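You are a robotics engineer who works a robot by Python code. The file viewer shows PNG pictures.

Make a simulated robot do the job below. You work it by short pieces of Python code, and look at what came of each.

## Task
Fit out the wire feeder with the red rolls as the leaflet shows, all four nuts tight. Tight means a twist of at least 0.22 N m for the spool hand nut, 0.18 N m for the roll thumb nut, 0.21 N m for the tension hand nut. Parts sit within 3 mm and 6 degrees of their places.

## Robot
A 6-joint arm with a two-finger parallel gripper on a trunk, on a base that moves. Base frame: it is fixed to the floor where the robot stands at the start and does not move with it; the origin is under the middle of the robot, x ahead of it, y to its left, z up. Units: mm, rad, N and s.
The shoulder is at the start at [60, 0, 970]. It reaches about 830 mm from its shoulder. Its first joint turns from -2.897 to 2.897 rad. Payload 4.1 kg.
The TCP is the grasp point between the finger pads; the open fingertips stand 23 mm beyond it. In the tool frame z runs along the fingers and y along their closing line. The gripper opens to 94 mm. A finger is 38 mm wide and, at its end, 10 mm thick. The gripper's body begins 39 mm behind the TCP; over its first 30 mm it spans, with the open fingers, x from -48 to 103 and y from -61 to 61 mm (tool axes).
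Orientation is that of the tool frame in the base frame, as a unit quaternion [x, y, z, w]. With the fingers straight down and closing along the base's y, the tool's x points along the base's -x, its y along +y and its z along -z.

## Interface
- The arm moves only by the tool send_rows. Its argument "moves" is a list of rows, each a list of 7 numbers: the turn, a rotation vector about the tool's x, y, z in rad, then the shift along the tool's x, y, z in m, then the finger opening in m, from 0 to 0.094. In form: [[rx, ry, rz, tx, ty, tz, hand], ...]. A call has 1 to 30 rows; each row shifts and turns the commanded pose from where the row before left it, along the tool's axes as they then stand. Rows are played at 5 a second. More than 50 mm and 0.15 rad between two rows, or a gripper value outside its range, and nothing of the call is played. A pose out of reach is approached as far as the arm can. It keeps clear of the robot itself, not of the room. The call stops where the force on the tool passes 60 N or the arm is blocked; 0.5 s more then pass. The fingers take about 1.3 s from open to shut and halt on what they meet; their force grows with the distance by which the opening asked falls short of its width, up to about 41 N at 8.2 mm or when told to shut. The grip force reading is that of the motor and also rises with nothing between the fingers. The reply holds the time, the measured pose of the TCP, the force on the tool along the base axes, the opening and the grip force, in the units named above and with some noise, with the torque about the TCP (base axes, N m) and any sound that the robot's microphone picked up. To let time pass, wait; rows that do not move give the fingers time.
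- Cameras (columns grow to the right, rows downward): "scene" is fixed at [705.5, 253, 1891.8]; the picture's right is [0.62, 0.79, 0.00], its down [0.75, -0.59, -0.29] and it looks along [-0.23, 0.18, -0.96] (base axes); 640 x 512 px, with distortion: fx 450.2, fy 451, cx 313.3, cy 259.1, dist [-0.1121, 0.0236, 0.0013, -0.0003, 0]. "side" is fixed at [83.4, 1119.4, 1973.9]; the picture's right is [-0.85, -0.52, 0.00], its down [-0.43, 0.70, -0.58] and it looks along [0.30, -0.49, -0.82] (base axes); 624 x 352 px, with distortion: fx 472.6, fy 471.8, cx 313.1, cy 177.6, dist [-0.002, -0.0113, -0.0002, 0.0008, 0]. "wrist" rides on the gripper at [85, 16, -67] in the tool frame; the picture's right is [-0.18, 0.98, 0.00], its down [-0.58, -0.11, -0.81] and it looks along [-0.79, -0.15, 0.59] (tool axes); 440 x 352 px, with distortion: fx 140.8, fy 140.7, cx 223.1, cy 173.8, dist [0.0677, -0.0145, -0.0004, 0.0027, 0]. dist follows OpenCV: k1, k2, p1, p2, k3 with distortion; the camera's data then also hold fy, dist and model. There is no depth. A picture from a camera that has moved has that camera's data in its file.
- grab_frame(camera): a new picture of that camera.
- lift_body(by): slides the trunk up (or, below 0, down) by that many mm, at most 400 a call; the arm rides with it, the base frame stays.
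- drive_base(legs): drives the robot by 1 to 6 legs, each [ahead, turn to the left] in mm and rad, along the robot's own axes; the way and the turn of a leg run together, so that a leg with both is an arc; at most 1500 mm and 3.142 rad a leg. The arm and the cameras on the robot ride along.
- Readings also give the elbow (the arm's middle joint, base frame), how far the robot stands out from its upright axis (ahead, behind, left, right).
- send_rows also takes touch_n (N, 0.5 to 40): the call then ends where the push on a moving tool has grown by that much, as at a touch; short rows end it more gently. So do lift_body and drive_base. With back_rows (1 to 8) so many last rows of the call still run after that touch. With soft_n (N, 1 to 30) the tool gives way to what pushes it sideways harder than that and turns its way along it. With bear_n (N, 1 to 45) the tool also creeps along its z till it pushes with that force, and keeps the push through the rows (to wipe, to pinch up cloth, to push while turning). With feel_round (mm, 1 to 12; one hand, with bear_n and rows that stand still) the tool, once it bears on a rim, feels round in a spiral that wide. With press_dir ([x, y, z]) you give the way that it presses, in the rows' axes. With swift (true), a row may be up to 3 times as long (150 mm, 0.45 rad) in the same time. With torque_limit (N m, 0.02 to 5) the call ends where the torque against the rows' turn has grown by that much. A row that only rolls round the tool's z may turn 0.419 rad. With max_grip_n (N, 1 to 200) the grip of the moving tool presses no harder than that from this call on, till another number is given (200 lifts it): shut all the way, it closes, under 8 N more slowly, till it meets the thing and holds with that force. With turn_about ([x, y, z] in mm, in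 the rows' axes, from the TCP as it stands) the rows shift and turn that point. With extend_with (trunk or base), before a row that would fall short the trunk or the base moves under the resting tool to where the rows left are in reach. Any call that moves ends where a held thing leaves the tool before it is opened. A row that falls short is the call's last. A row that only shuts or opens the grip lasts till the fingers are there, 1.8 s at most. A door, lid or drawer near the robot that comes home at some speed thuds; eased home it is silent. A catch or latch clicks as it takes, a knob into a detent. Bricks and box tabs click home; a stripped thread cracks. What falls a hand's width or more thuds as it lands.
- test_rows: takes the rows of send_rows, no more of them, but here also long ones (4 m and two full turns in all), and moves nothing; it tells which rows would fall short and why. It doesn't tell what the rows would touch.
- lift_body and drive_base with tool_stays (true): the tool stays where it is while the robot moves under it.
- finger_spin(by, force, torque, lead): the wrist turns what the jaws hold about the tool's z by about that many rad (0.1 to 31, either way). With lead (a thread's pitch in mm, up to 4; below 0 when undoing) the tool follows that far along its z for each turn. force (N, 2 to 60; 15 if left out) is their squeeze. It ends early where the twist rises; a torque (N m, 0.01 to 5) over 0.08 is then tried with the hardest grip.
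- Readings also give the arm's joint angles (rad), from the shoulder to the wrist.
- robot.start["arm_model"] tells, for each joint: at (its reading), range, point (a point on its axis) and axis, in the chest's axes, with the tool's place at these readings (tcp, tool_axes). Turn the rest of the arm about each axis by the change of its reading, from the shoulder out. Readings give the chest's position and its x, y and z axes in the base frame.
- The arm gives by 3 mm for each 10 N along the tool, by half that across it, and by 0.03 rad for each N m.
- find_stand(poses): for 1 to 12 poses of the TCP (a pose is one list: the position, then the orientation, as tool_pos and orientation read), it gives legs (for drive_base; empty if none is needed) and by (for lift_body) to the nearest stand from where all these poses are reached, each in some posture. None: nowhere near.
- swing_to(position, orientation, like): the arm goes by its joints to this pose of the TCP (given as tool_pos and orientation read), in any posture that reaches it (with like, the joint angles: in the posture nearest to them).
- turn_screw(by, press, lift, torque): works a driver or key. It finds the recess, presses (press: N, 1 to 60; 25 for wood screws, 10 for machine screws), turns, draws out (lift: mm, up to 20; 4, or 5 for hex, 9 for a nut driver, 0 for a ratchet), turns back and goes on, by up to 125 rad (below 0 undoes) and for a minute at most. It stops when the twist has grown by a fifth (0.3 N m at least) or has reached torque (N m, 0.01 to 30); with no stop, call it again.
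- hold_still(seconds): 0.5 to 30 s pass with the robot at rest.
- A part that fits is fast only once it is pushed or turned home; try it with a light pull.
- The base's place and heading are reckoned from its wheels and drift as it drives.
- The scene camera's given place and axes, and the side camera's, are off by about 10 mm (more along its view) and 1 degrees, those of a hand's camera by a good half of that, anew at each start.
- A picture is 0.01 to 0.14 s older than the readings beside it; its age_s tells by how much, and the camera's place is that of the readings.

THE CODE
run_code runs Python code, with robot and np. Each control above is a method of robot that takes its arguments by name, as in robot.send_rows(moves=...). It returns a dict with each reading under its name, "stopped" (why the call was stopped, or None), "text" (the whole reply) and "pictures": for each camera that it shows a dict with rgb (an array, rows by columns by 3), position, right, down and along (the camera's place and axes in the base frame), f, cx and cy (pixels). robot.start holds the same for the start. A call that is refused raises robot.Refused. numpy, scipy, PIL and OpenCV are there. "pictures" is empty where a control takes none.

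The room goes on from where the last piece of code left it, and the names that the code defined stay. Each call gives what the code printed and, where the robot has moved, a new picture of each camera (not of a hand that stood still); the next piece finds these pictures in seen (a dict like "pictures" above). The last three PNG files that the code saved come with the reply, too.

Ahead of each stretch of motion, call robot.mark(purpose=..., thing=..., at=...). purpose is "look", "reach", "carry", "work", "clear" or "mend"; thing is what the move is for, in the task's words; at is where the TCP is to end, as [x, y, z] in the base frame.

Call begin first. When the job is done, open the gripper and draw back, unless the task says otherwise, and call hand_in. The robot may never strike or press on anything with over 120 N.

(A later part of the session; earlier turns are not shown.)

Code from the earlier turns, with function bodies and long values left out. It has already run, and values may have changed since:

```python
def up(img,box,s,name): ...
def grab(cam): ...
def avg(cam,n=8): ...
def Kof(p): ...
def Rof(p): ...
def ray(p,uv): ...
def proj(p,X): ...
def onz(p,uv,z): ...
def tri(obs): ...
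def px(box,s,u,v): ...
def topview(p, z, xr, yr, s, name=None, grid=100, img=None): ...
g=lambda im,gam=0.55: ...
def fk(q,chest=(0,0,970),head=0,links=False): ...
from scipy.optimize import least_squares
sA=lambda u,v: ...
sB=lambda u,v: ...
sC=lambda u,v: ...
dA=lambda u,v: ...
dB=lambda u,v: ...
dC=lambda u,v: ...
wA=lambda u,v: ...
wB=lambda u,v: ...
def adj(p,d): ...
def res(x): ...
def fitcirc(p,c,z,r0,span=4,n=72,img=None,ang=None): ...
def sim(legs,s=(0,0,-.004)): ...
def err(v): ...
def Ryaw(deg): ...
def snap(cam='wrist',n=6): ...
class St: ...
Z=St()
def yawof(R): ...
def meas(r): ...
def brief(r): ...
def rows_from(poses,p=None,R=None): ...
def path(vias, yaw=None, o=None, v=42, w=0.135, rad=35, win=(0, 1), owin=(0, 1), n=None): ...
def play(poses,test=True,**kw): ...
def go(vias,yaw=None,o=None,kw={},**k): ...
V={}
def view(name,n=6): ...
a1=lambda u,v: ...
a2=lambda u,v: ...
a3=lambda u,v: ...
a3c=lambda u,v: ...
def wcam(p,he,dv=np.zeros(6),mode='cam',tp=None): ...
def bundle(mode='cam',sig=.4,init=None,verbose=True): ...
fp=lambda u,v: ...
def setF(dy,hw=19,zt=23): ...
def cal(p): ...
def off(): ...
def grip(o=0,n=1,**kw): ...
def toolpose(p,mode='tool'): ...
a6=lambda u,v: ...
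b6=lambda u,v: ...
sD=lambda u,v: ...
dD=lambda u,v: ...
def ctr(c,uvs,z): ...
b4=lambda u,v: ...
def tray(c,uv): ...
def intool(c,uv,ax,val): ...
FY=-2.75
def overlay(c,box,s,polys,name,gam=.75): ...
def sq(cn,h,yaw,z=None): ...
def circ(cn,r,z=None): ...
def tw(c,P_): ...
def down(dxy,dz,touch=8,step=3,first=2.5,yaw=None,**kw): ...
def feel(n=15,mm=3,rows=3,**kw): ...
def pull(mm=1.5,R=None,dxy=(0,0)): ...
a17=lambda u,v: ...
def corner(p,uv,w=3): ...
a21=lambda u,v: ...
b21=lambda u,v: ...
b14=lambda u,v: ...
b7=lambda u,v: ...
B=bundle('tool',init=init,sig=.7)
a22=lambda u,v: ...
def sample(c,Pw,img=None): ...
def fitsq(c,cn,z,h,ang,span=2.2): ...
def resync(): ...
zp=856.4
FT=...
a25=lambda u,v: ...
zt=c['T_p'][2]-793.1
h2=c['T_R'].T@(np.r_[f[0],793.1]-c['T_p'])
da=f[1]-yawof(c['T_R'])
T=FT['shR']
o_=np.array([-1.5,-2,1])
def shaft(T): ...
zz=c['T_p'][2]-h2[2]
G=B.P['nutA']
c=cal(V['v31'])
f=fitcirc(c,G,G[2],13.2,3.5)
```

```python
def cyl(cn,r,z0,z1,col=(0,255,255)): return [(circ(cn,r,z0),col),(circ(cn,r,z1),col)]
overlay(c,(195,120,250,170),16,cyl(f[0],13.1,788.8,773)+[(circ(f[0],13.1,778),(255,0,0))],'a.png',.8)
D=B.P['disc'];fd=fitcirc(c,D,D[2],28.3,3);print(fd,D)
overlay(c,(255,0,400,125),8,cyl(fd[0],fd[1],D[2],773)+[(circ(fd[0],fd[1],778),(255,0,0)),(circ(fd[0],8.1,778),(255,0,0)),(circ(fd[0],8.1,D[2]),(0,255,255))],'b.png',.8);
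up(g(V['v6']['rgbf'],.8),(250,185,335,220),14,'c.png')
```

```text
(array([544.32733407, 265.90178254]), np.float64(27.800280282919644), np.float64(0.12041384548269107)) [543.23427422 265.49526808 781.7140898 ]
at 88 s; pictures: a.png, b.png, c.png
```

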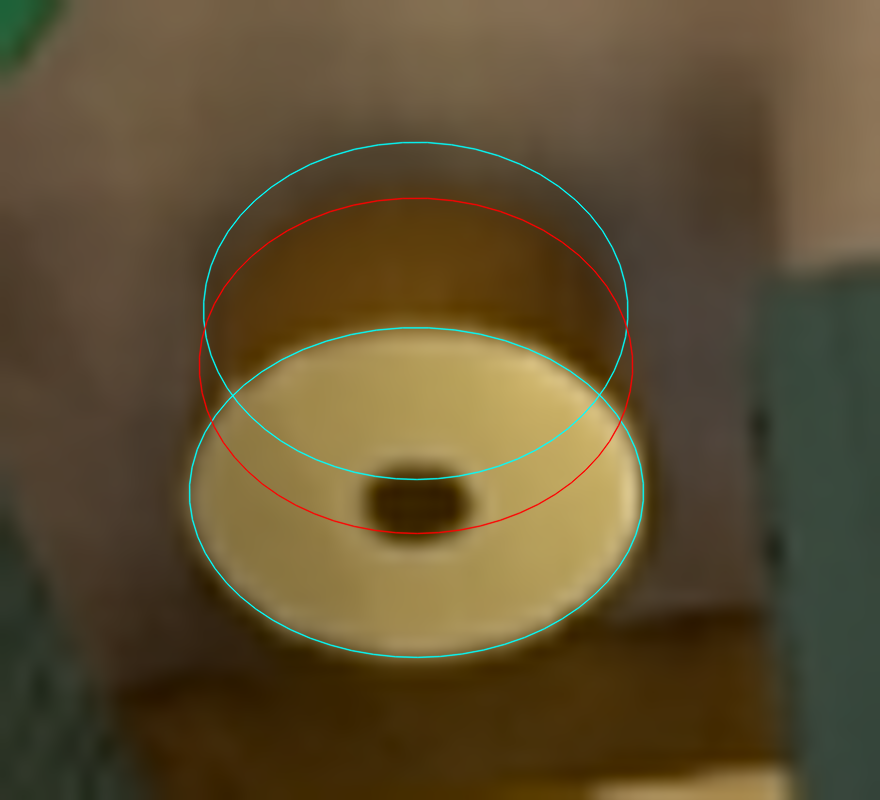

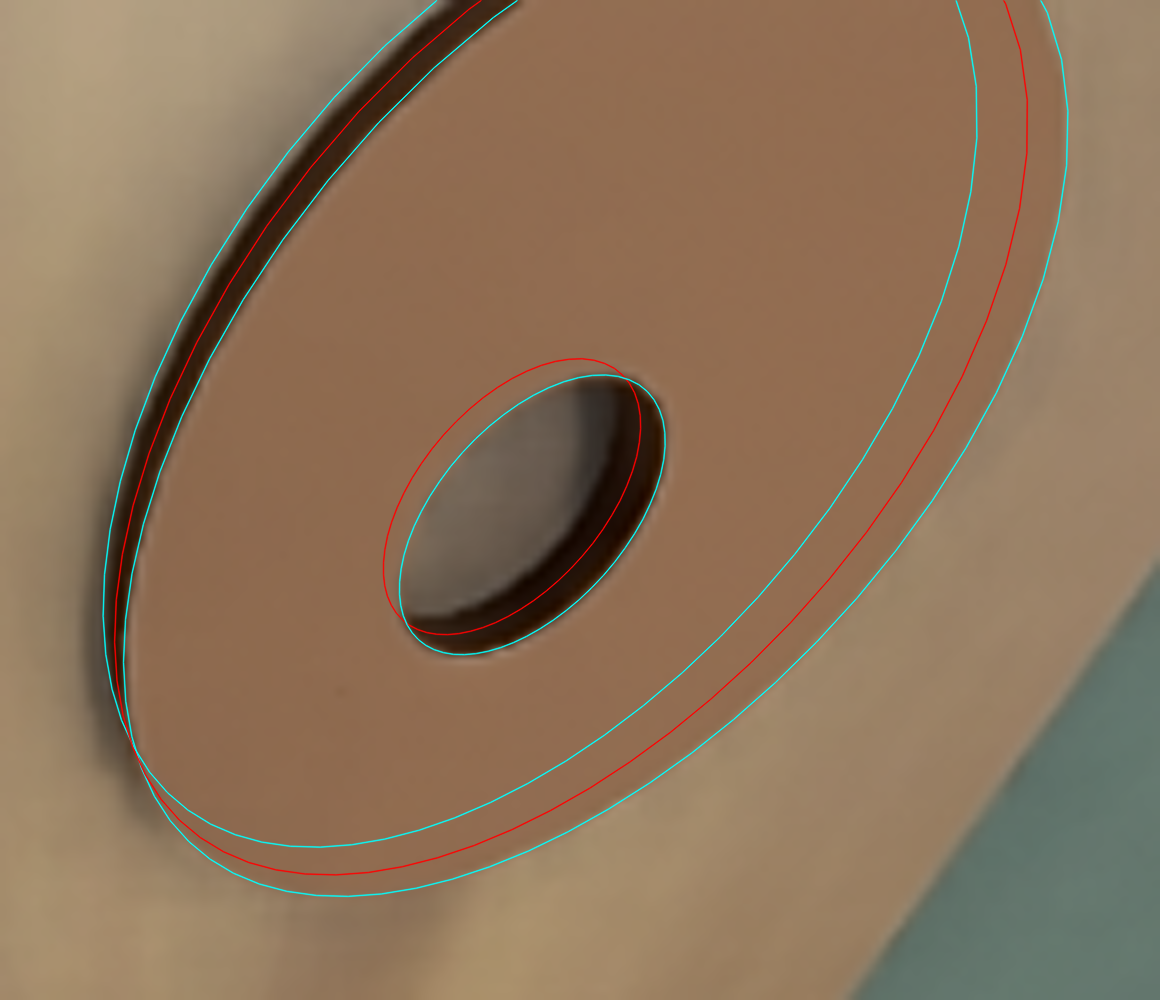

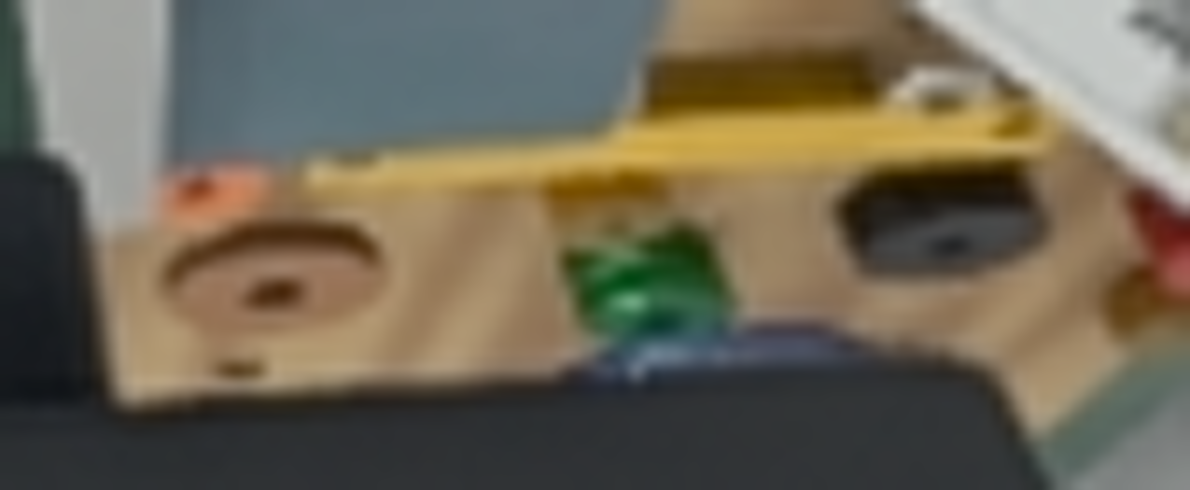

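```python
go([Z.p+[.35,1.4,-6],Z.p+[.35,1.4,-20]],v=12,rad=4,kw=dict(touch_n=10))
grip(0)
def held(c,ztop,rh,ro=None):
    zz=c['T_p'][2]-ztop;f=fitcirc(c,c['T_p'],zz,rh,1.8);h=c['T_R'].T@(np.r_[f[0],zz]-c['T_p']);print('held',h.round(2),'r',round(f[1],2),round(f[2],2));return h
view('v32');c=cal(V['v32']);hn=held(c,c['T_p'][2]-788.8,3.15)
assert Z.r['opening']>22
T=FT['shL'];o_=np.array([-.5,-1,1])
robot.mark(purpose='carry',thing='first roll thumb nut',at=[439,645.2,911])
go([Z.p+[-3,0,70],[520,420,935],np.array([T[0]+8,T[1]-50,940])+o_,np.array([T[0],T[1],930])+o_],yaw=165,rad=50,win=(.3,1))
view('v33');c=cal(V['v33']);held(c,hn[2],3.15)
RT=875.6
overlay(c,(180,90,270,190),10,[(circ(T,17.6,RT),(0,255,255)),(sq(T,5.3,FY,RT),(255,128,0)),(circ(T,2.8),(0,255,0))],'b.png',.8);up(g(c['rgbf'],.8),(180,90,270,190),10,'a.png')
```

```text
t 89.3 pos [616.8 307.3 800.7] yaw 83.9 tilt [-0.16  0.01] F [-0.1, 0.4, -0.5] T [-0.01, -0.04, 0.0] open 37.7 grip 0.0 q7 -1.492 trunk 190.0 {"joints allow a turn about the tool's z of": [4.363, -1.396]}
   off cmd [-0.6 -0.5 -2.3] rows 2
t 90.3 pos [616.9 307.4 800.6] yaw 83.9 tilt [-0.16  0.01] F [-0.5, -0.5, -0.4] T [-0.03, 0.0, 0.0] open 24.7 grip 41.6 q7 -1.492 trunk 190.0 {'mean force': [-0.04, -0.11, -0.17], "joints allow a turn about the tool's z of": [4.363, -1.396]}
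   off cmd [-0.5 -0.4 -2.4] rows 1
v32 cam in tool [ 85.7  14.7 -66.3]
held [-0.44 -0.05 11.8 ] r 3.21 0.1
t 94.4 pos [435.5 642.6 929.2] yaw 164.8 tilt [-0.1   0.13] F [0.9, 0.7, 0.1] T [0.02, 0.0, -0.02] open 24.7 grip 41.1 q7 -2.021 trunk 190.0 {"joints allow a turn about the tool's z of": [4.887, -0.873]}
   off cmd [-3.  -1.6 -1.8] rows 18
v33 cam in tool [ 85.7  17.7 -68.1]
held [-0.45 -0.09 11.8 ] r 3.18 0.1
at 94 s; pictures: scene, wrist, side, b.png, a.png
```

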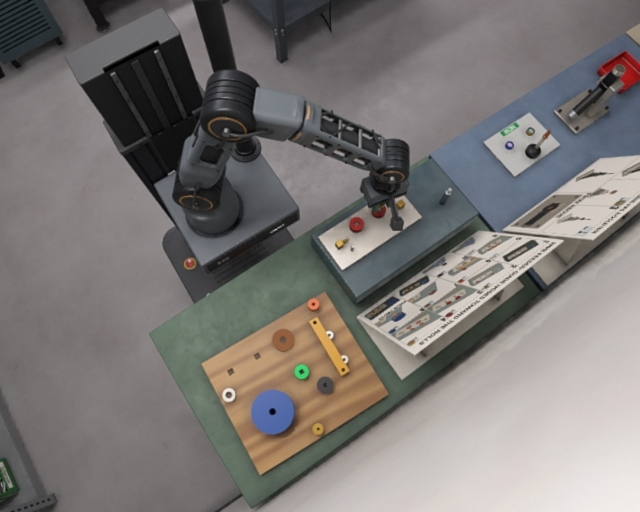

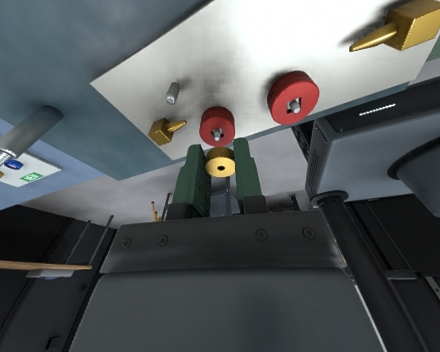

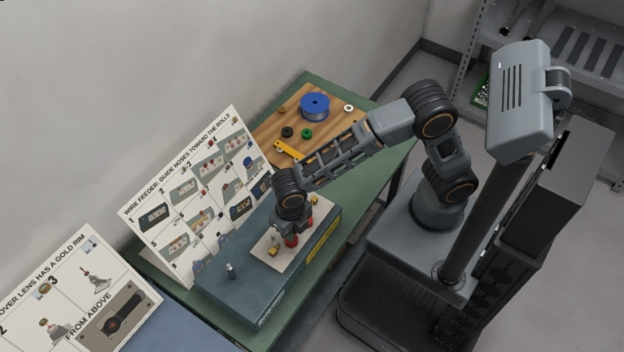

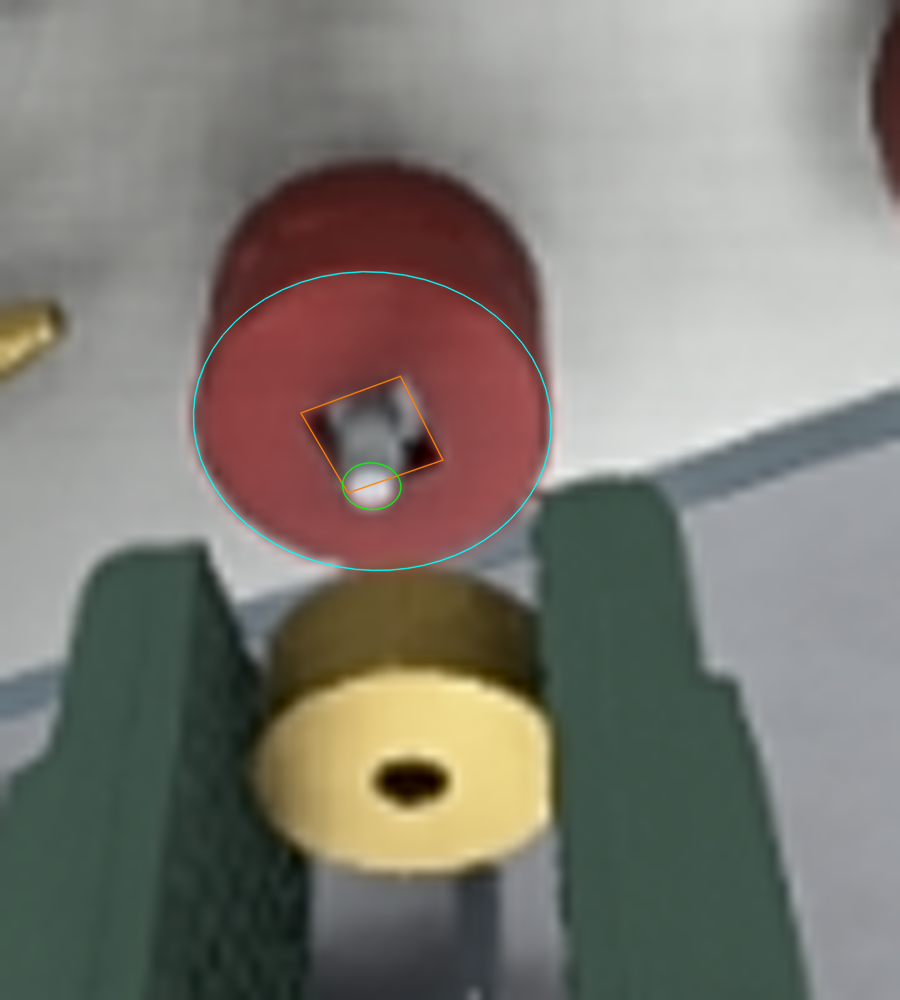

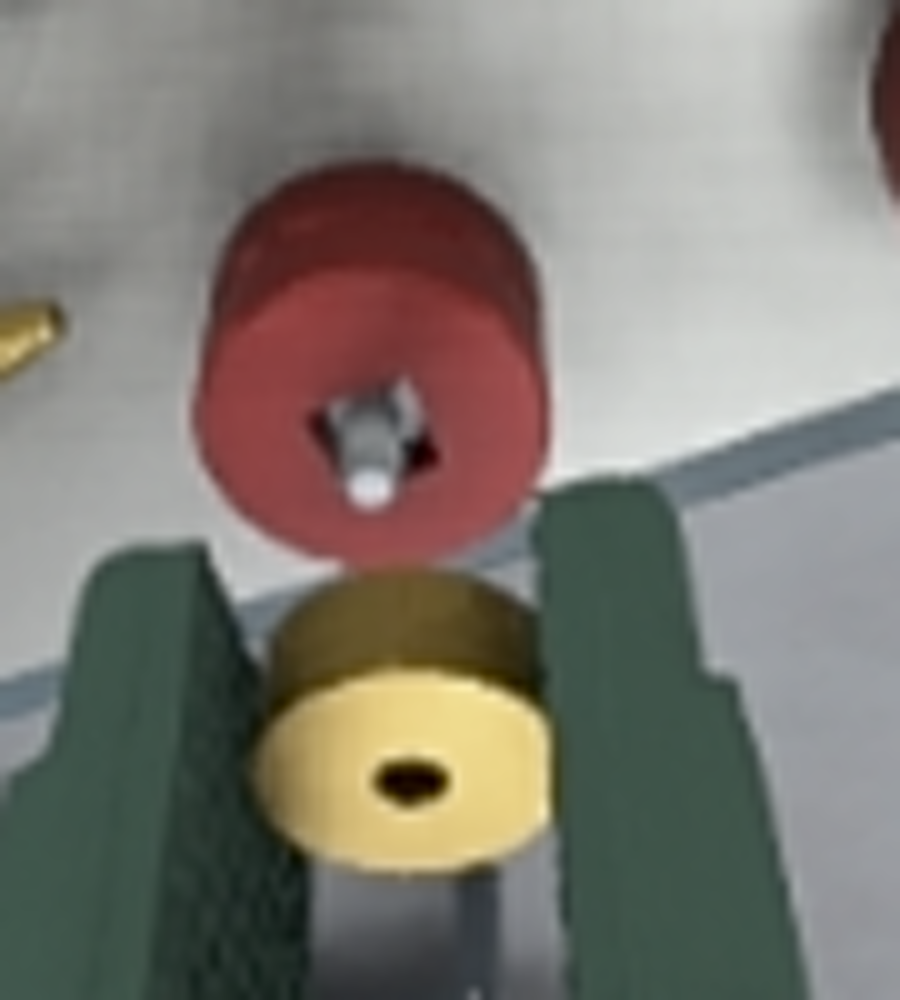

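```python
go([Z.p+[3.9,2.4,-8],Z.p+[3.9,2.4,-15.5]],v=10,rad=4)
view('v34');c=cal(V['v34'])
def rollfit(c,T,z=zp+.3,r=17.65):
    # lower rim of the roll on the side that faces the camera
    a=np.arctan2(*(c['position']-T)[[1,0]]);ang=a+np.linspace(-1.2,1.2,40);cn=np.array(T[:2],float)
    for it in range(3):
        rr=np.arange(r-2.5,r+2.5,.05);P2=cn+np.stack([np.outer(np.cos(ang),rr),np.outer(np.sin(ang),rr)],-1)
        v=sample(c,np.concatenate([P2,np.full(P2.shape[:2]+(1,),z)],-1));G_=np.linalg.norm(np.gradient(v,axis=1),axis=2)
        E=P2[np.arange(len(ang)),G_.argmax(1)];s=least_squares(lambda x:np.linalg.norm(E-x,axis=1)-r,cn,loss='soft_l1',f_scale=.2);cn=s.x
    return cn.round(2),round(np.median(np.abs(s.fun)),2)
print('before',rollfit(cal(V['v33']),T),rollfit(cal(V['v33']),FT['shR']),'now',rollfit(c,T),rollfit(c,FT['shR']),'bore',tw(c,[hn[0],hn[1],27.1]))
overlay(c,(180,100,270,200),10,[(circ(T,17.6,RT),(0,255,255)),(circ(T,17.6,zp),(0,255,255)),(sq(T,5.3,FY,RT),(255,128,0))],'b.png',.8);
```

```text
t 95.1 pos [439.7 645.8 915.2] yaw 164.8 tilt [-0.1   0.13] F [-0.1, 0.4, -0.3] T [0.0, 0.02, -0.03] open 24.7 grip 41.5 q7 -2.021 trunk 190.0 {"joints allow a turn about the tool's z of": [4.887, -0.873]}
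   off cmd [-2.7 -0.8 -0.3] rows 2
v34 cam in tool [ 84.   16.8 -67.3]
before (array([438.68, 645.18]), np.float64(0.05)) (array([435.68, 576.32]), np.float64(0.15)) now (array([438.04, 645.37]), np.float64(0.05)) (array([434.97, 575.87]), np.float64(0.12)) bore [439.23431225 646.03429997 888.10132864]
at 95 s; pictures: scene, wrist, side, b.png
```

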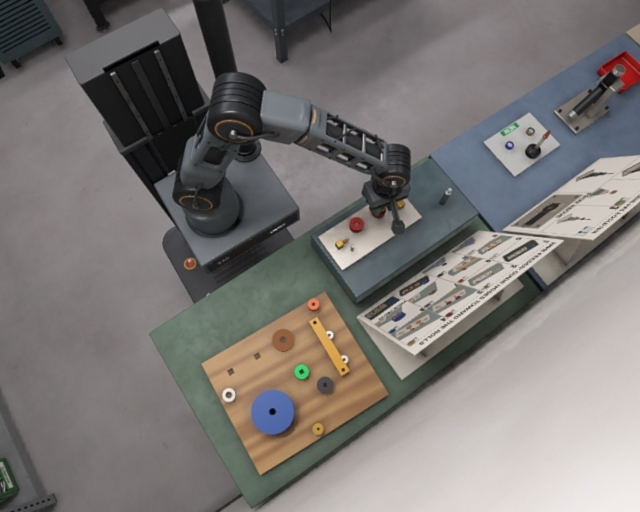

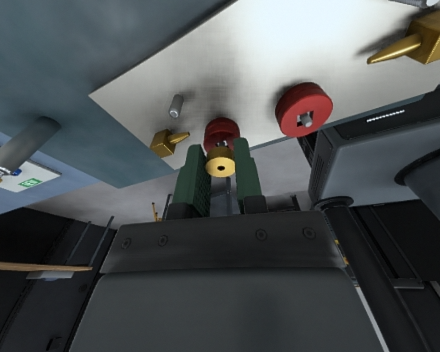

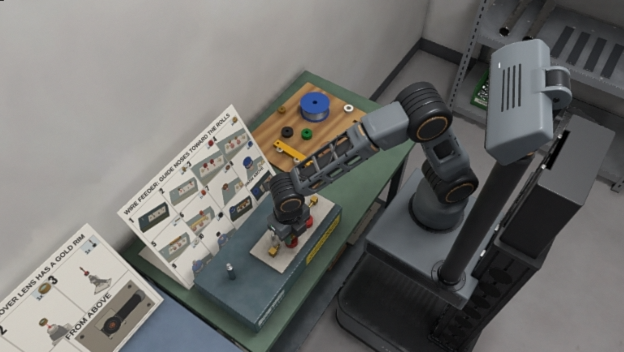

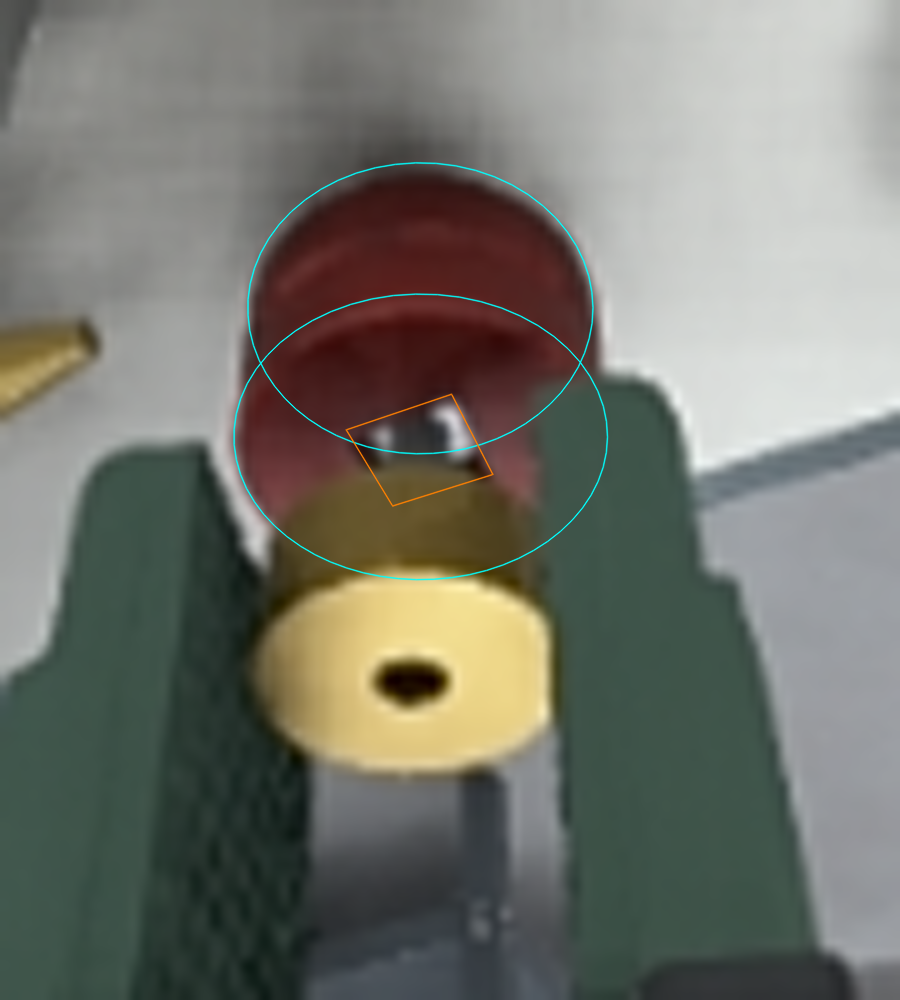

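```python
def reloc(c,app):
    # app: list of (true point, apparent point on the same level); gives the error of the camera's place
    A=[];b=[]
    for P_,Q in app:
        P_=np.array(P_,float);k=(np.array(Q[:2])-c['position'][:2])/(c['position'][2]-P_[2])
        A+=[[1,0,k[0]],[0,1,k[1]]];b+=list(P_[:2]-np.array(Q[:2]))
    A=np.array(A+[[0,0,.1]]);b=np.array(b+[0]);d=np.linalg.lstsq(A,b,rcond=None)[0];return d,(A@d-b).round(2)
def shifted(c,d):
    q=dict(c);q['position']=c['position']+d;q['T_p']=c['T_p']+d;return q
def pc(c,n):
    P_=B.P[n];return (P_,onz(c,corner(c,proj(c,P_)[0],4),P_[2])[0])
for v in('v33','v34'):
    c=cal(V[v]);app=[pc(c,'plate2'),pc(c,'plate3')]+[([*FT[n][:2],zp+.3],rollfit(c,FT[n])[0]) for n in('shL','shR')]
    d,e=reloc(c,app);c2=shifted(c,d);print(v,d.round(2),e,'bore',tw(c2,[hn[0],hn[1],27.1]).round(2))
    if v=='v33': print('stud',onz(c2,px((180,90),10,370,488),883))
```

```text
v33 [ 1.2  -0.43  1.21] [-0.99 -0.05  0.27 -0.24  0.17 -0.06  0.54  0.36  0.12] bore [436.26 642.39 903.31]
stud [[439.17361693 645.46561755 883.        ]]
v34 [ 0.93 -0.46  0.51] [ 0.46  0.08 -0.01  0.05 -0.39 -0.12 -0.07 -0.01  0.05] bore [440.17 645.58 888.61]
at 95 s; pictures: none, as the robot has not moved
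```

```python
robot.mark(purpose='work',thing='first roll thumb nut',at=[439,645.2,903])
r=down((-1.0,-.5),17,touch=6,step=2,first=2)
view('v35');c=cal(V['v35'])
app=[pc(c,'plate2'),pc(c,'plate3')]+[([*FT[n][:2],zp+.3],rollfit(c,FT[n])[0]) for n in('shL','shR')]
d,e=reloc(c,app);c2=shifted(c,d);print(d.round(2),e,'bore',tw(c2,[hn[0],hn[1],27.1]).round(2));held(c,hn[2],3.15)
up(g(c['rgbf'],.8),(180,100,270,200),9,'a.png')
```

```text
t 96.8 pos [439.8 645.3 910.4] yaw 164.8 tilt [-0.2   0.26] F [-2.1, 1.9, 1.2] T [0.04, 0.06, 0.01] open 24.7 grip 41.0 q7 -2.026 trunk 190.0 {'stopped': "stopped in row 6: the force on the tool changed by as much as was asked; the commanded pose now lies on the row's line, as far along as the tool got", "joints allow a turn about the tool's z of": [4.887, -0.873], 'stopped in row 6': "the force on the tool changed by as much as was asked; the commanded pose now lies on the row's line, as far along as the tool got"}
   off cmd [0. 0. 0.] rows 9
v35 cam in tool [ 83.2  16.7 -67.3]
[ 0.56 -0.93  0.6 ] [-0.01 -0.27  0.09  0.28 -0.26 -0.1   0.19  0.09  0.06] bore [439.86 644.64 883.9 ]
held [-0.45 -0.08 11.8 ] r 3.17 0.1
at 97 s; pictures: scene, wrist, side, a.png
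```

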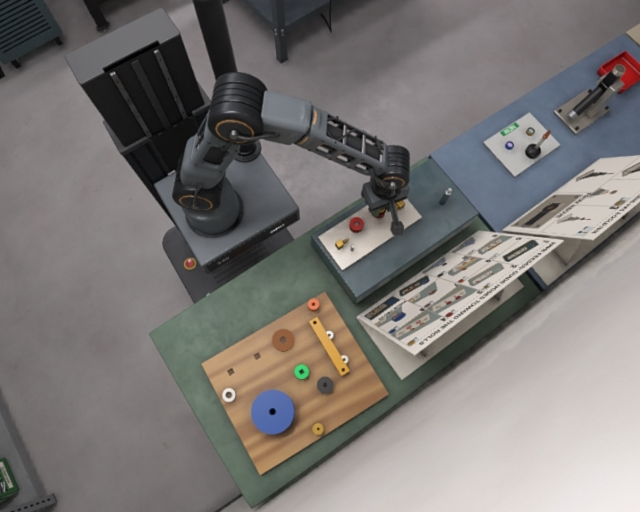

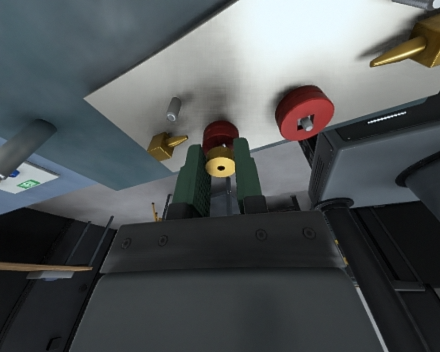

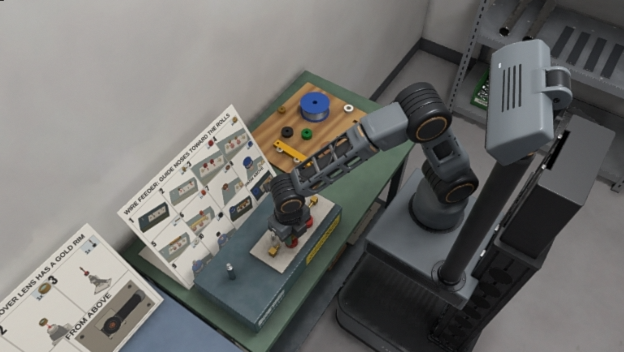

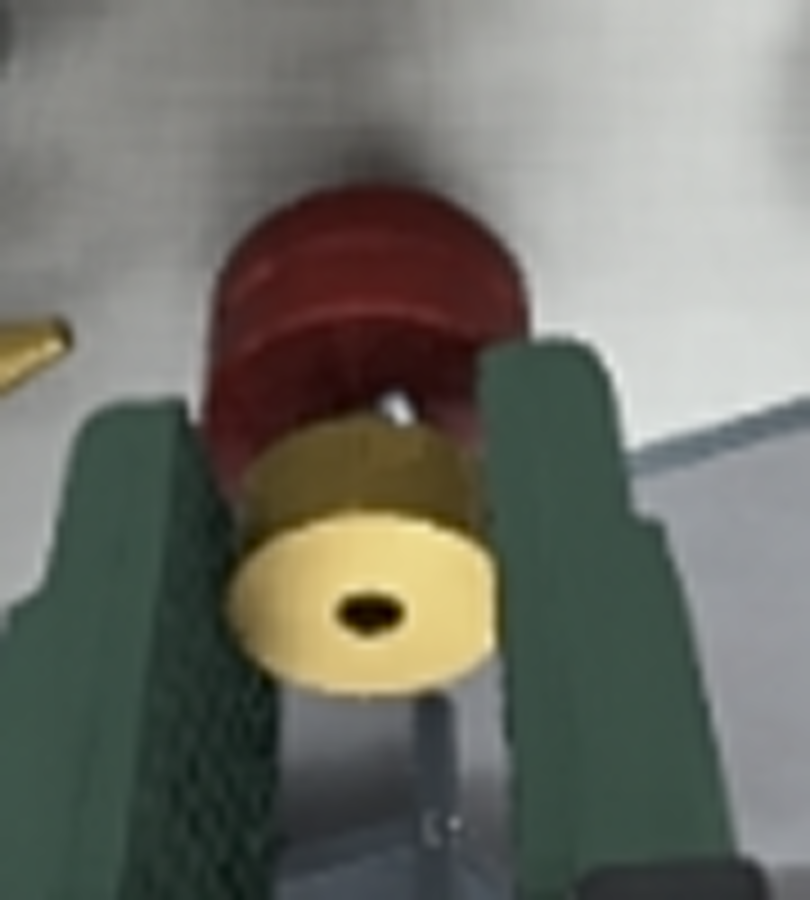

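```python
def raw(rows,**kw):
    r=robot.send_rows(moves=[[float(x) for x in w] for w in rows],**kw);Z.r=r;Z.p,Z.R=meas(r);Z.o=rows[-1][6]*1e3;brief(r);return r
def start_thread(dxy,n,bear=8,step=.4,lim=.15):
    t=Z.R.T@np.array([dxy[0],dxy[1],0])/1e3
    return raw([[0,0,0,t[0],t[1],0,0],[0,0,0,0,0,0,0],[0,0,0,0,0,0,0]]+[[0,0,step,0,0,0,0]]*n+[[0,0,0,0,0,0,0]]*2,bear_n=bear,torque_limit=lim)
r=start_thread((-.7,.5),11);print(r['text'])
view('v36');c=cal(V['v36']);held(c,hn[2],3.15)
up(g(c['rgbf'],.8),(180,100,270,200),9,'a.png')
```

```text
t 100.4 pos [439.5 644.8 906.4] yaw -87.1 tilt [0. 0.] F [-5.4, -0.3, 7.9] T [-0.06, 0.06, 0.07] open 24.7 grip 41.6 q7 2.377 trunk 190.0 {'mean force': [-5.43, -0.82, 7.44], "joints allow a turn about the tool's z of": [0.524, -5.236]}
time: 100.4
tool_pos: [439.5, 644.8, 906.4]
orientation: [0.689, 0.725, 0.0, 0.0]
wrist_force: [-5.4, -0.3, 7.9]
mean force: [-5.43, -0.82, 7.44]
ft_torque: [-0.06, 0.06, 0.07]
opening: 24.7
grip_force: 41.6
joint angles: [-0.929, 0.342, 0.0, 1.857, 0.002, 0.941, 2.377]
elbow: [245.9, 423.7, 1249.2]
joints allow a turn about the tool's z of: [0.524, -5.236]
trunk travel left (down, up): [-400.0, 190.0]
robot x, y, heading: [99.7, 324.9, -0.067]
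stands out: [373.0, 262.0, 463.0, 268.0]
chest position: [96.4, 321.6, 970.9]
chest axes: [[0.9975, -0.0705, 0.0008], [0.0705, 0.9975, 0.0004], [-0.0008, -0.0003, 1.0]]
v36 cam in tool [ 83.4  13.5 -68.5]
held [-0.78 -0.1  11.8 ] r 3.26 0.1
at 100 s; pictures: scene, wrist, side, a.png
```

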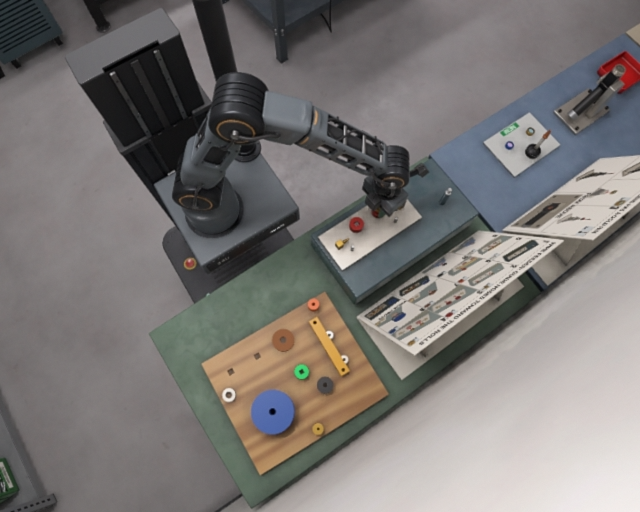

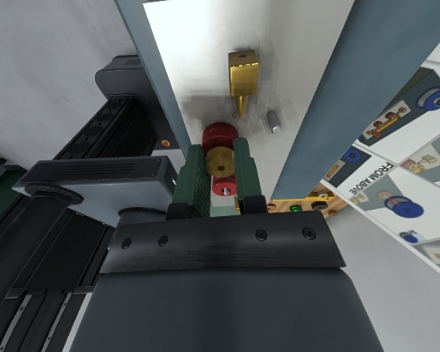

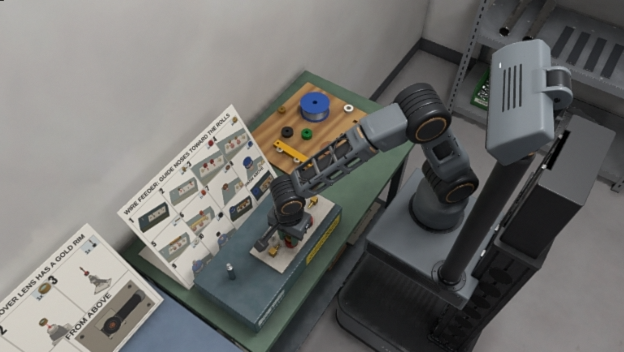

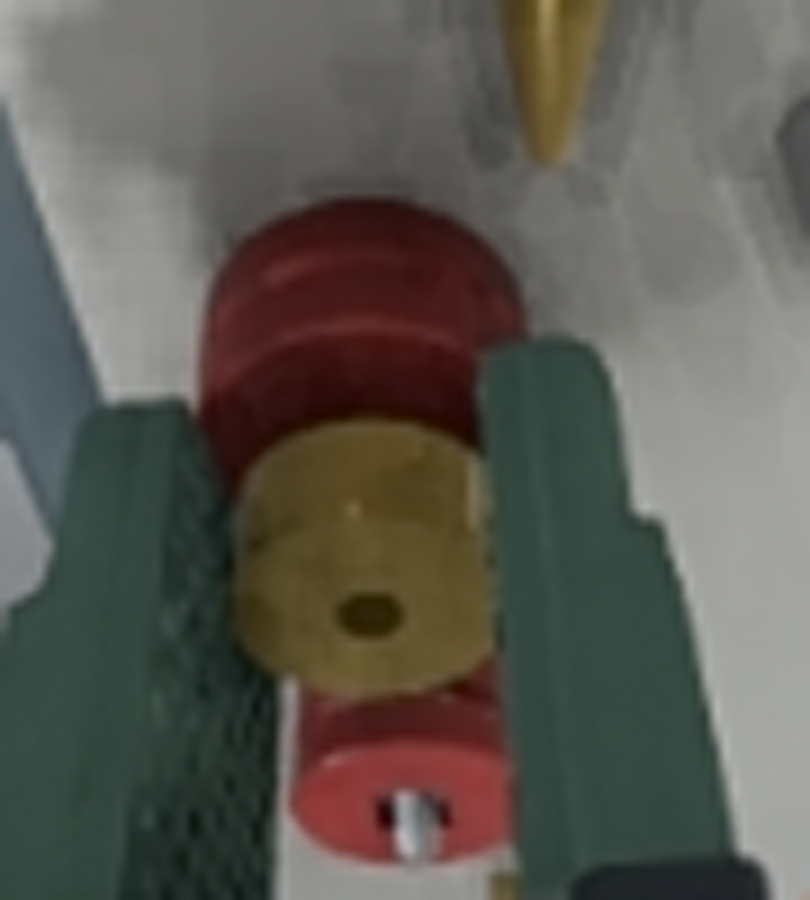

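```python
def nudge(d,hold=3,o=0,**kw):
    t=Z.R.T@np.array(d,float)/1e3
    return raw([[0,0,0,*t,o/1e3]]+[[0,0,0,0,0,0,o/1e3]]*hold,**kw)
r=nudge([-1.8,-.2,5.0])
```

```text
t 101.3 pos [439.4 644.8 906.4] yaw -87.1 tilt [0. 0.] F [0.9, 2.5, -5.0] T [0.0, -0.07, -0.03] open 24.7 grip 41.5 q7 2.379 trunk 190.0 {'mean force': [0.67, 2.15, -4.17], "joints allow a turn about the tool's z of": [0.524, -5.236]}
at 101 s; pictures: scene, wrist, side
```

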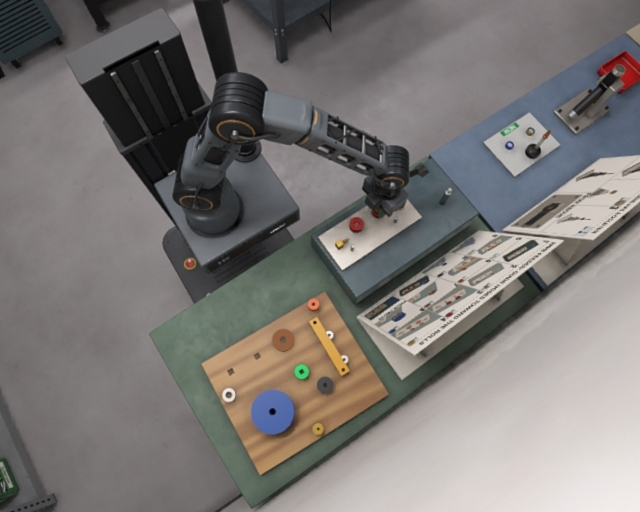

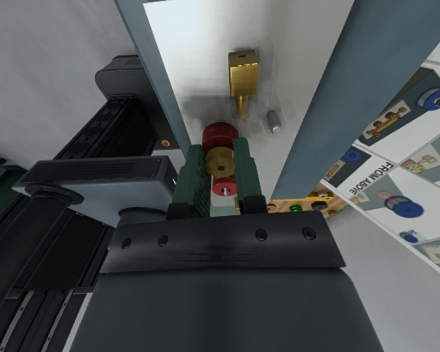

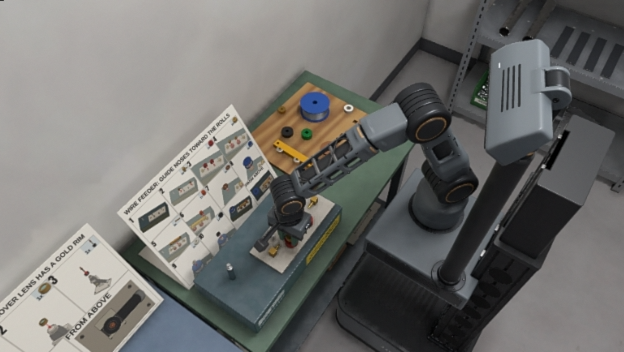

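```python
r=nudge([0.1,.6,-1.6],hold=0)
def spin(by,torque,lead,force=15):
    r=robot.finger_spin(by=by,force=force,torque=torque,lead=lead);Z.r=r;Z.p,Z.R=meas(r);Z.o=r['opening'];brief(r);return r
r=spin(30,.28,1.0);print(r['text'])
view('v37');c=cal(V['v37']);up(g(c['rgbf'],.8),(170,100,280,210),9,'a.png')
```

```text
t 101.8 pos [439.5 644.8 906.4] yaw -87.1 tilt [0. 0.] F [-1.1, -0.8, 0.0] T [-0.01, 0.03, 0.0] open 24.7 grip 41.0 q7 2.379 trunk 190.0 {"joints allow a turn about the tool's z of": [0.524, -5.236]}
t 160.1 pos [437.7 645.2 901.7] yaw -98.0 tilt [0.02 0.32] F [-0.1, 0.0, -0.9] T [-0.03, -0.01, 0.0] open 39.0 grip 0.0 q7 2.566 trunk 190.0 {'mean force': [0.35, 0.37, 0.06], 'fingers rolled': 15.882, 'strokes': 6}
time: 160.1
tool_pos: [437.7, 645.2, 901.7]
orientation: [0.755, 0.656, 0.002, -0.002]
wrist_force: [-0.1, 0.0, -0.9]
mean force: [0.35, 0.37, 0.06]
ft_torque: [-0.03, -0.01, 0.0]
opening: 39.0
grip_force: 0.0
joint angles: [-0.929, 0.344, 0.0, 1.866, 0.003, 0.929, 2.566]
elbow: [250.6, 422.4, 1252.6]
trunk travel left (down, up): [-400.0, 190.0]
robot x, y, heading: [99.7, 324.9, -0.067]
stands out: [373.0, 262.0, 461.0, 268.0]
chest position: [95.6, 323.5, 969.5]
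chest axes: [[0.9975, -0.0705, 0.0], [0.0705, 0.9975, -0.0001], [0.0, 0.0001, 1.0]]
fingers rolled: 15.882
strokes: 6
v37 cam in tool [ 84.8  16.4 -68.3]
at 160 s; pictures: scene, wrist, side, a.png
```

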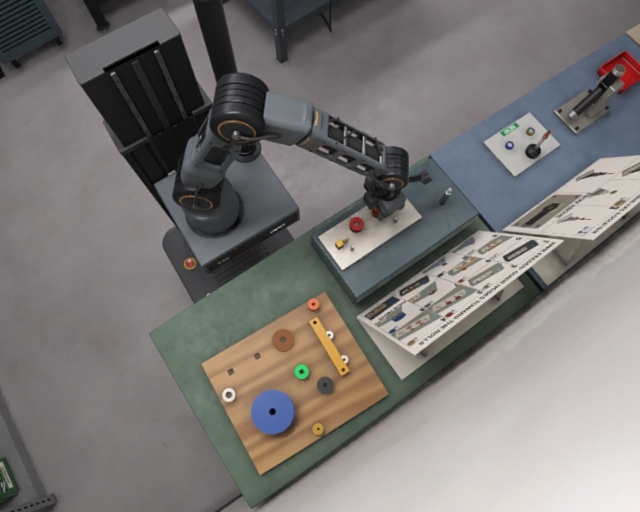

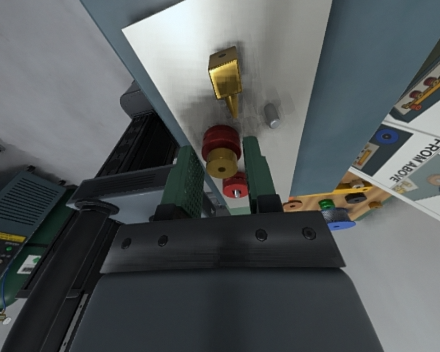

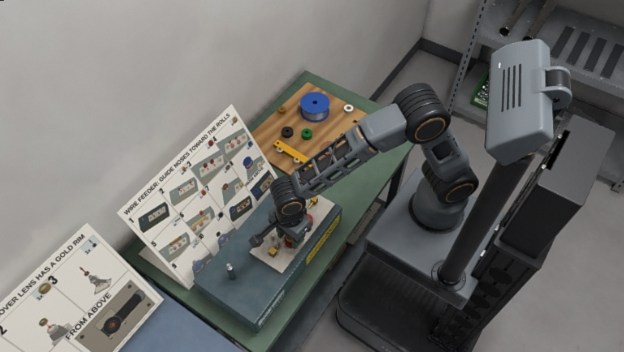

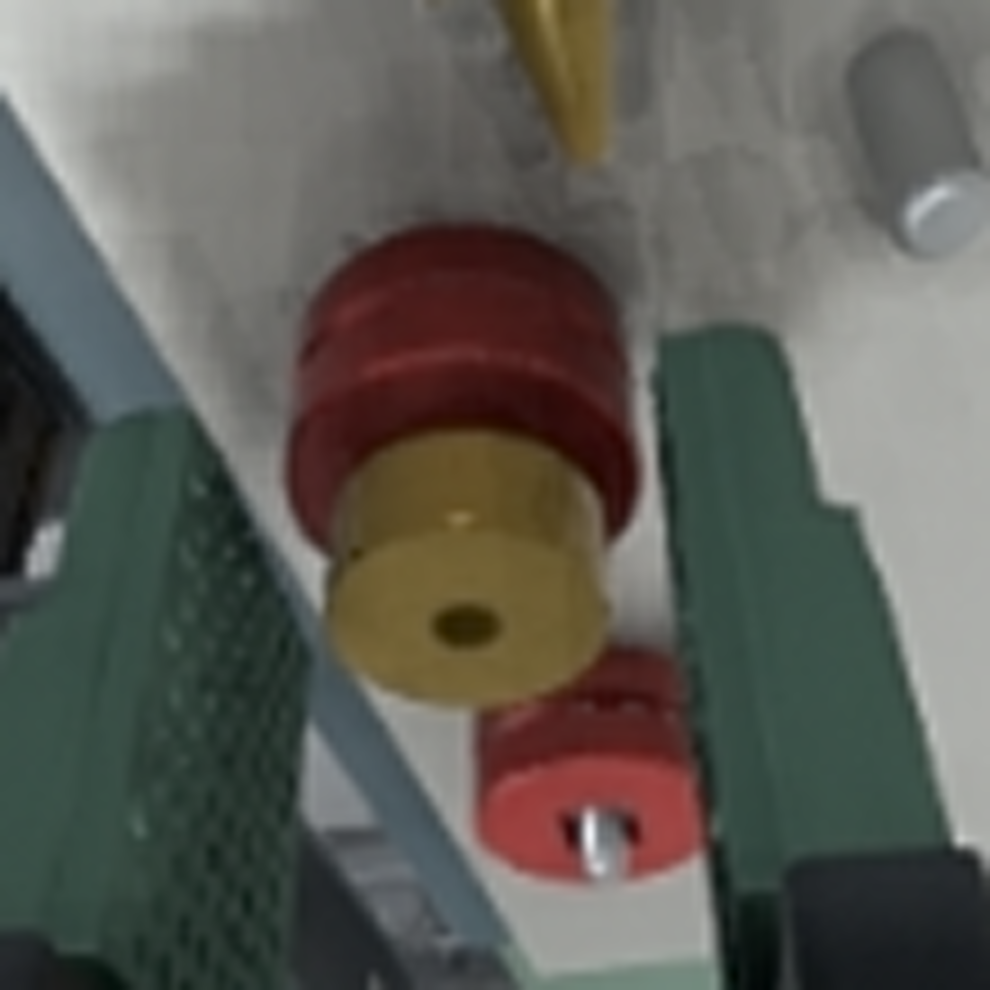

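```python
def axis_z(c,uv,cn):
    d=ray(c,uv)[0];o=c['position'];t=np.dot(np.array(cn[:2])-o[:2],d[:2])/np.dot(d[:2],d[:2]);X=o+t*d;return X
def nutheight(v,T,z0):
    c=cal(V[v]);cn=rollfit(c,T)[0];f=fitcirc(c,cn,z0,3.15,1.8);X=axis_z(c,proj(c,[*f[0],z0])[0],cn);print(v,'axis',cn,'nut top',X.round(2),'r',round(f[1],2),'tcp',c['T_p']);return X
nutheight('v35',FT['shL'],898.6);nutheight('v36',FT['shL'],894.5);nutheight('v37',FT['shL'],891.5)
c=cal(V['v37']);cn=rollfit(c,FT['shL'])[0]
overlay(c,(190,115,255,190),13,[(circ(cn,17.6,RT),(0,255,255)),(circ(cn,17.6,zp+.3),(0,255,255)),(circ(cn,13.1,RT+15.3),(0,255,0)),(circ(cn,3.15,RT+15.3),(0,255,0)),(circ(cn,13.1,RT+3.5),(0,255,0))],'a.png',.7);
```

```text
v35 axis [438.61 645.81] nut top [438.65 645.89 897.98] r 3.18 tcp [439.8 645.3 910.4]
v36 axis [439.1 644.9] nut top [439.57 644.83 895.25] r 3.27 tcp [439.5 644.8 906.4]
v37 axis [438.2  645.65] nut top [438.44 645.57 892.19] r 3.19 tcp [437.7 645.2 901.7]
at 160 s; pictures: a.png
```

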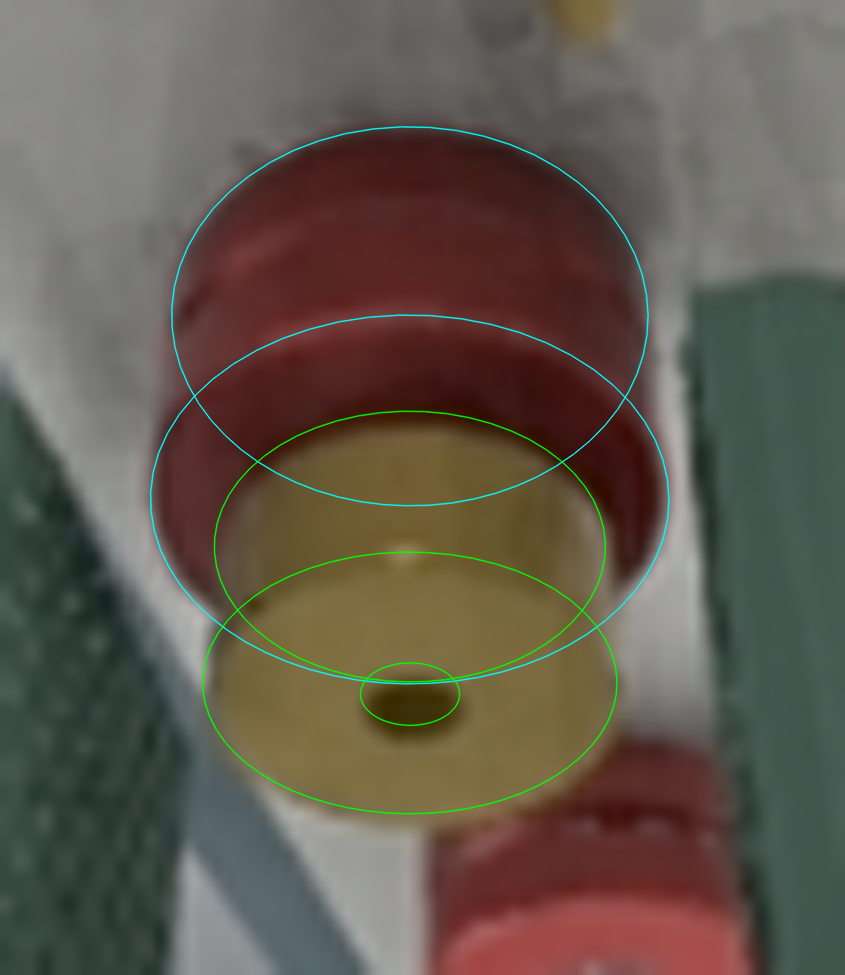

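```python
r=spin(16,.28,1.0);print(r['text'])
view('v38');nutheight('v38',FT['shL'],891);c=cal(V['v38']);up(g(c['rgbf'],.8),(170,100,280,210),8,'a.png')
```

```text
t 206.8 pos [438.6 646.4 900.6] yaw 18.3 tilt [0.34 0.05] F [0.7, -0.1, -0.4] T [0.01, 0.01, -0.01] open 39.3 grip 0.0 q7 0.543 trunk 190.0 {'stopped': 'the twist at the wrist rose to the torque asked for', 'mean force': [-0.06, 0.09, -0.15], 'fingers rolled': 7.278, 'strokes': 5}
time: 206.8
tool_pos: [438.6, 646.4, 900.6]
orientation: [-0.159, 0.987, 0.0, 0.003]
wrist_force: [0.7, -0.1, -0.4]
mean force: [-0.06, 0.09, -0.15]
ft_torque: [0.01, 0.01, -0.01]
opening: 39.3
grip_force: 0.0
joint angles: [-0.93, 0.349, 0.0, 1.868, -0.003, 0.923, 0.543]
elbow: [247.2, 423.5, 1251.6]
trunk travel left (down, up): [-400.0, 190.0]
robot x, y, heading: [99.7, 324.9, -0.067]
stands out: [372.0, 262.0, 402.0, 268.0]
chest position: [95.6, 323.5, 969.5]
chest axes: [[0.9975, -0.0705, 0.0], [0.0705, 0.9975, -0.0001], [0.0, 0.0001, 1.0]]
fingers rolled: 7.278
strokes: 5
stopped: the twist at the wrist rose to the torque asked for
v38 cam in tool [ 84.1  14.7 -66.9]
v38 axis [438.25 646.18] nut top [438.24 646.23 892.18] r 3.25 tcp [438.6 646.4 900.6]
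at 207 s; pictures: scene, wrist, side, a.png
```

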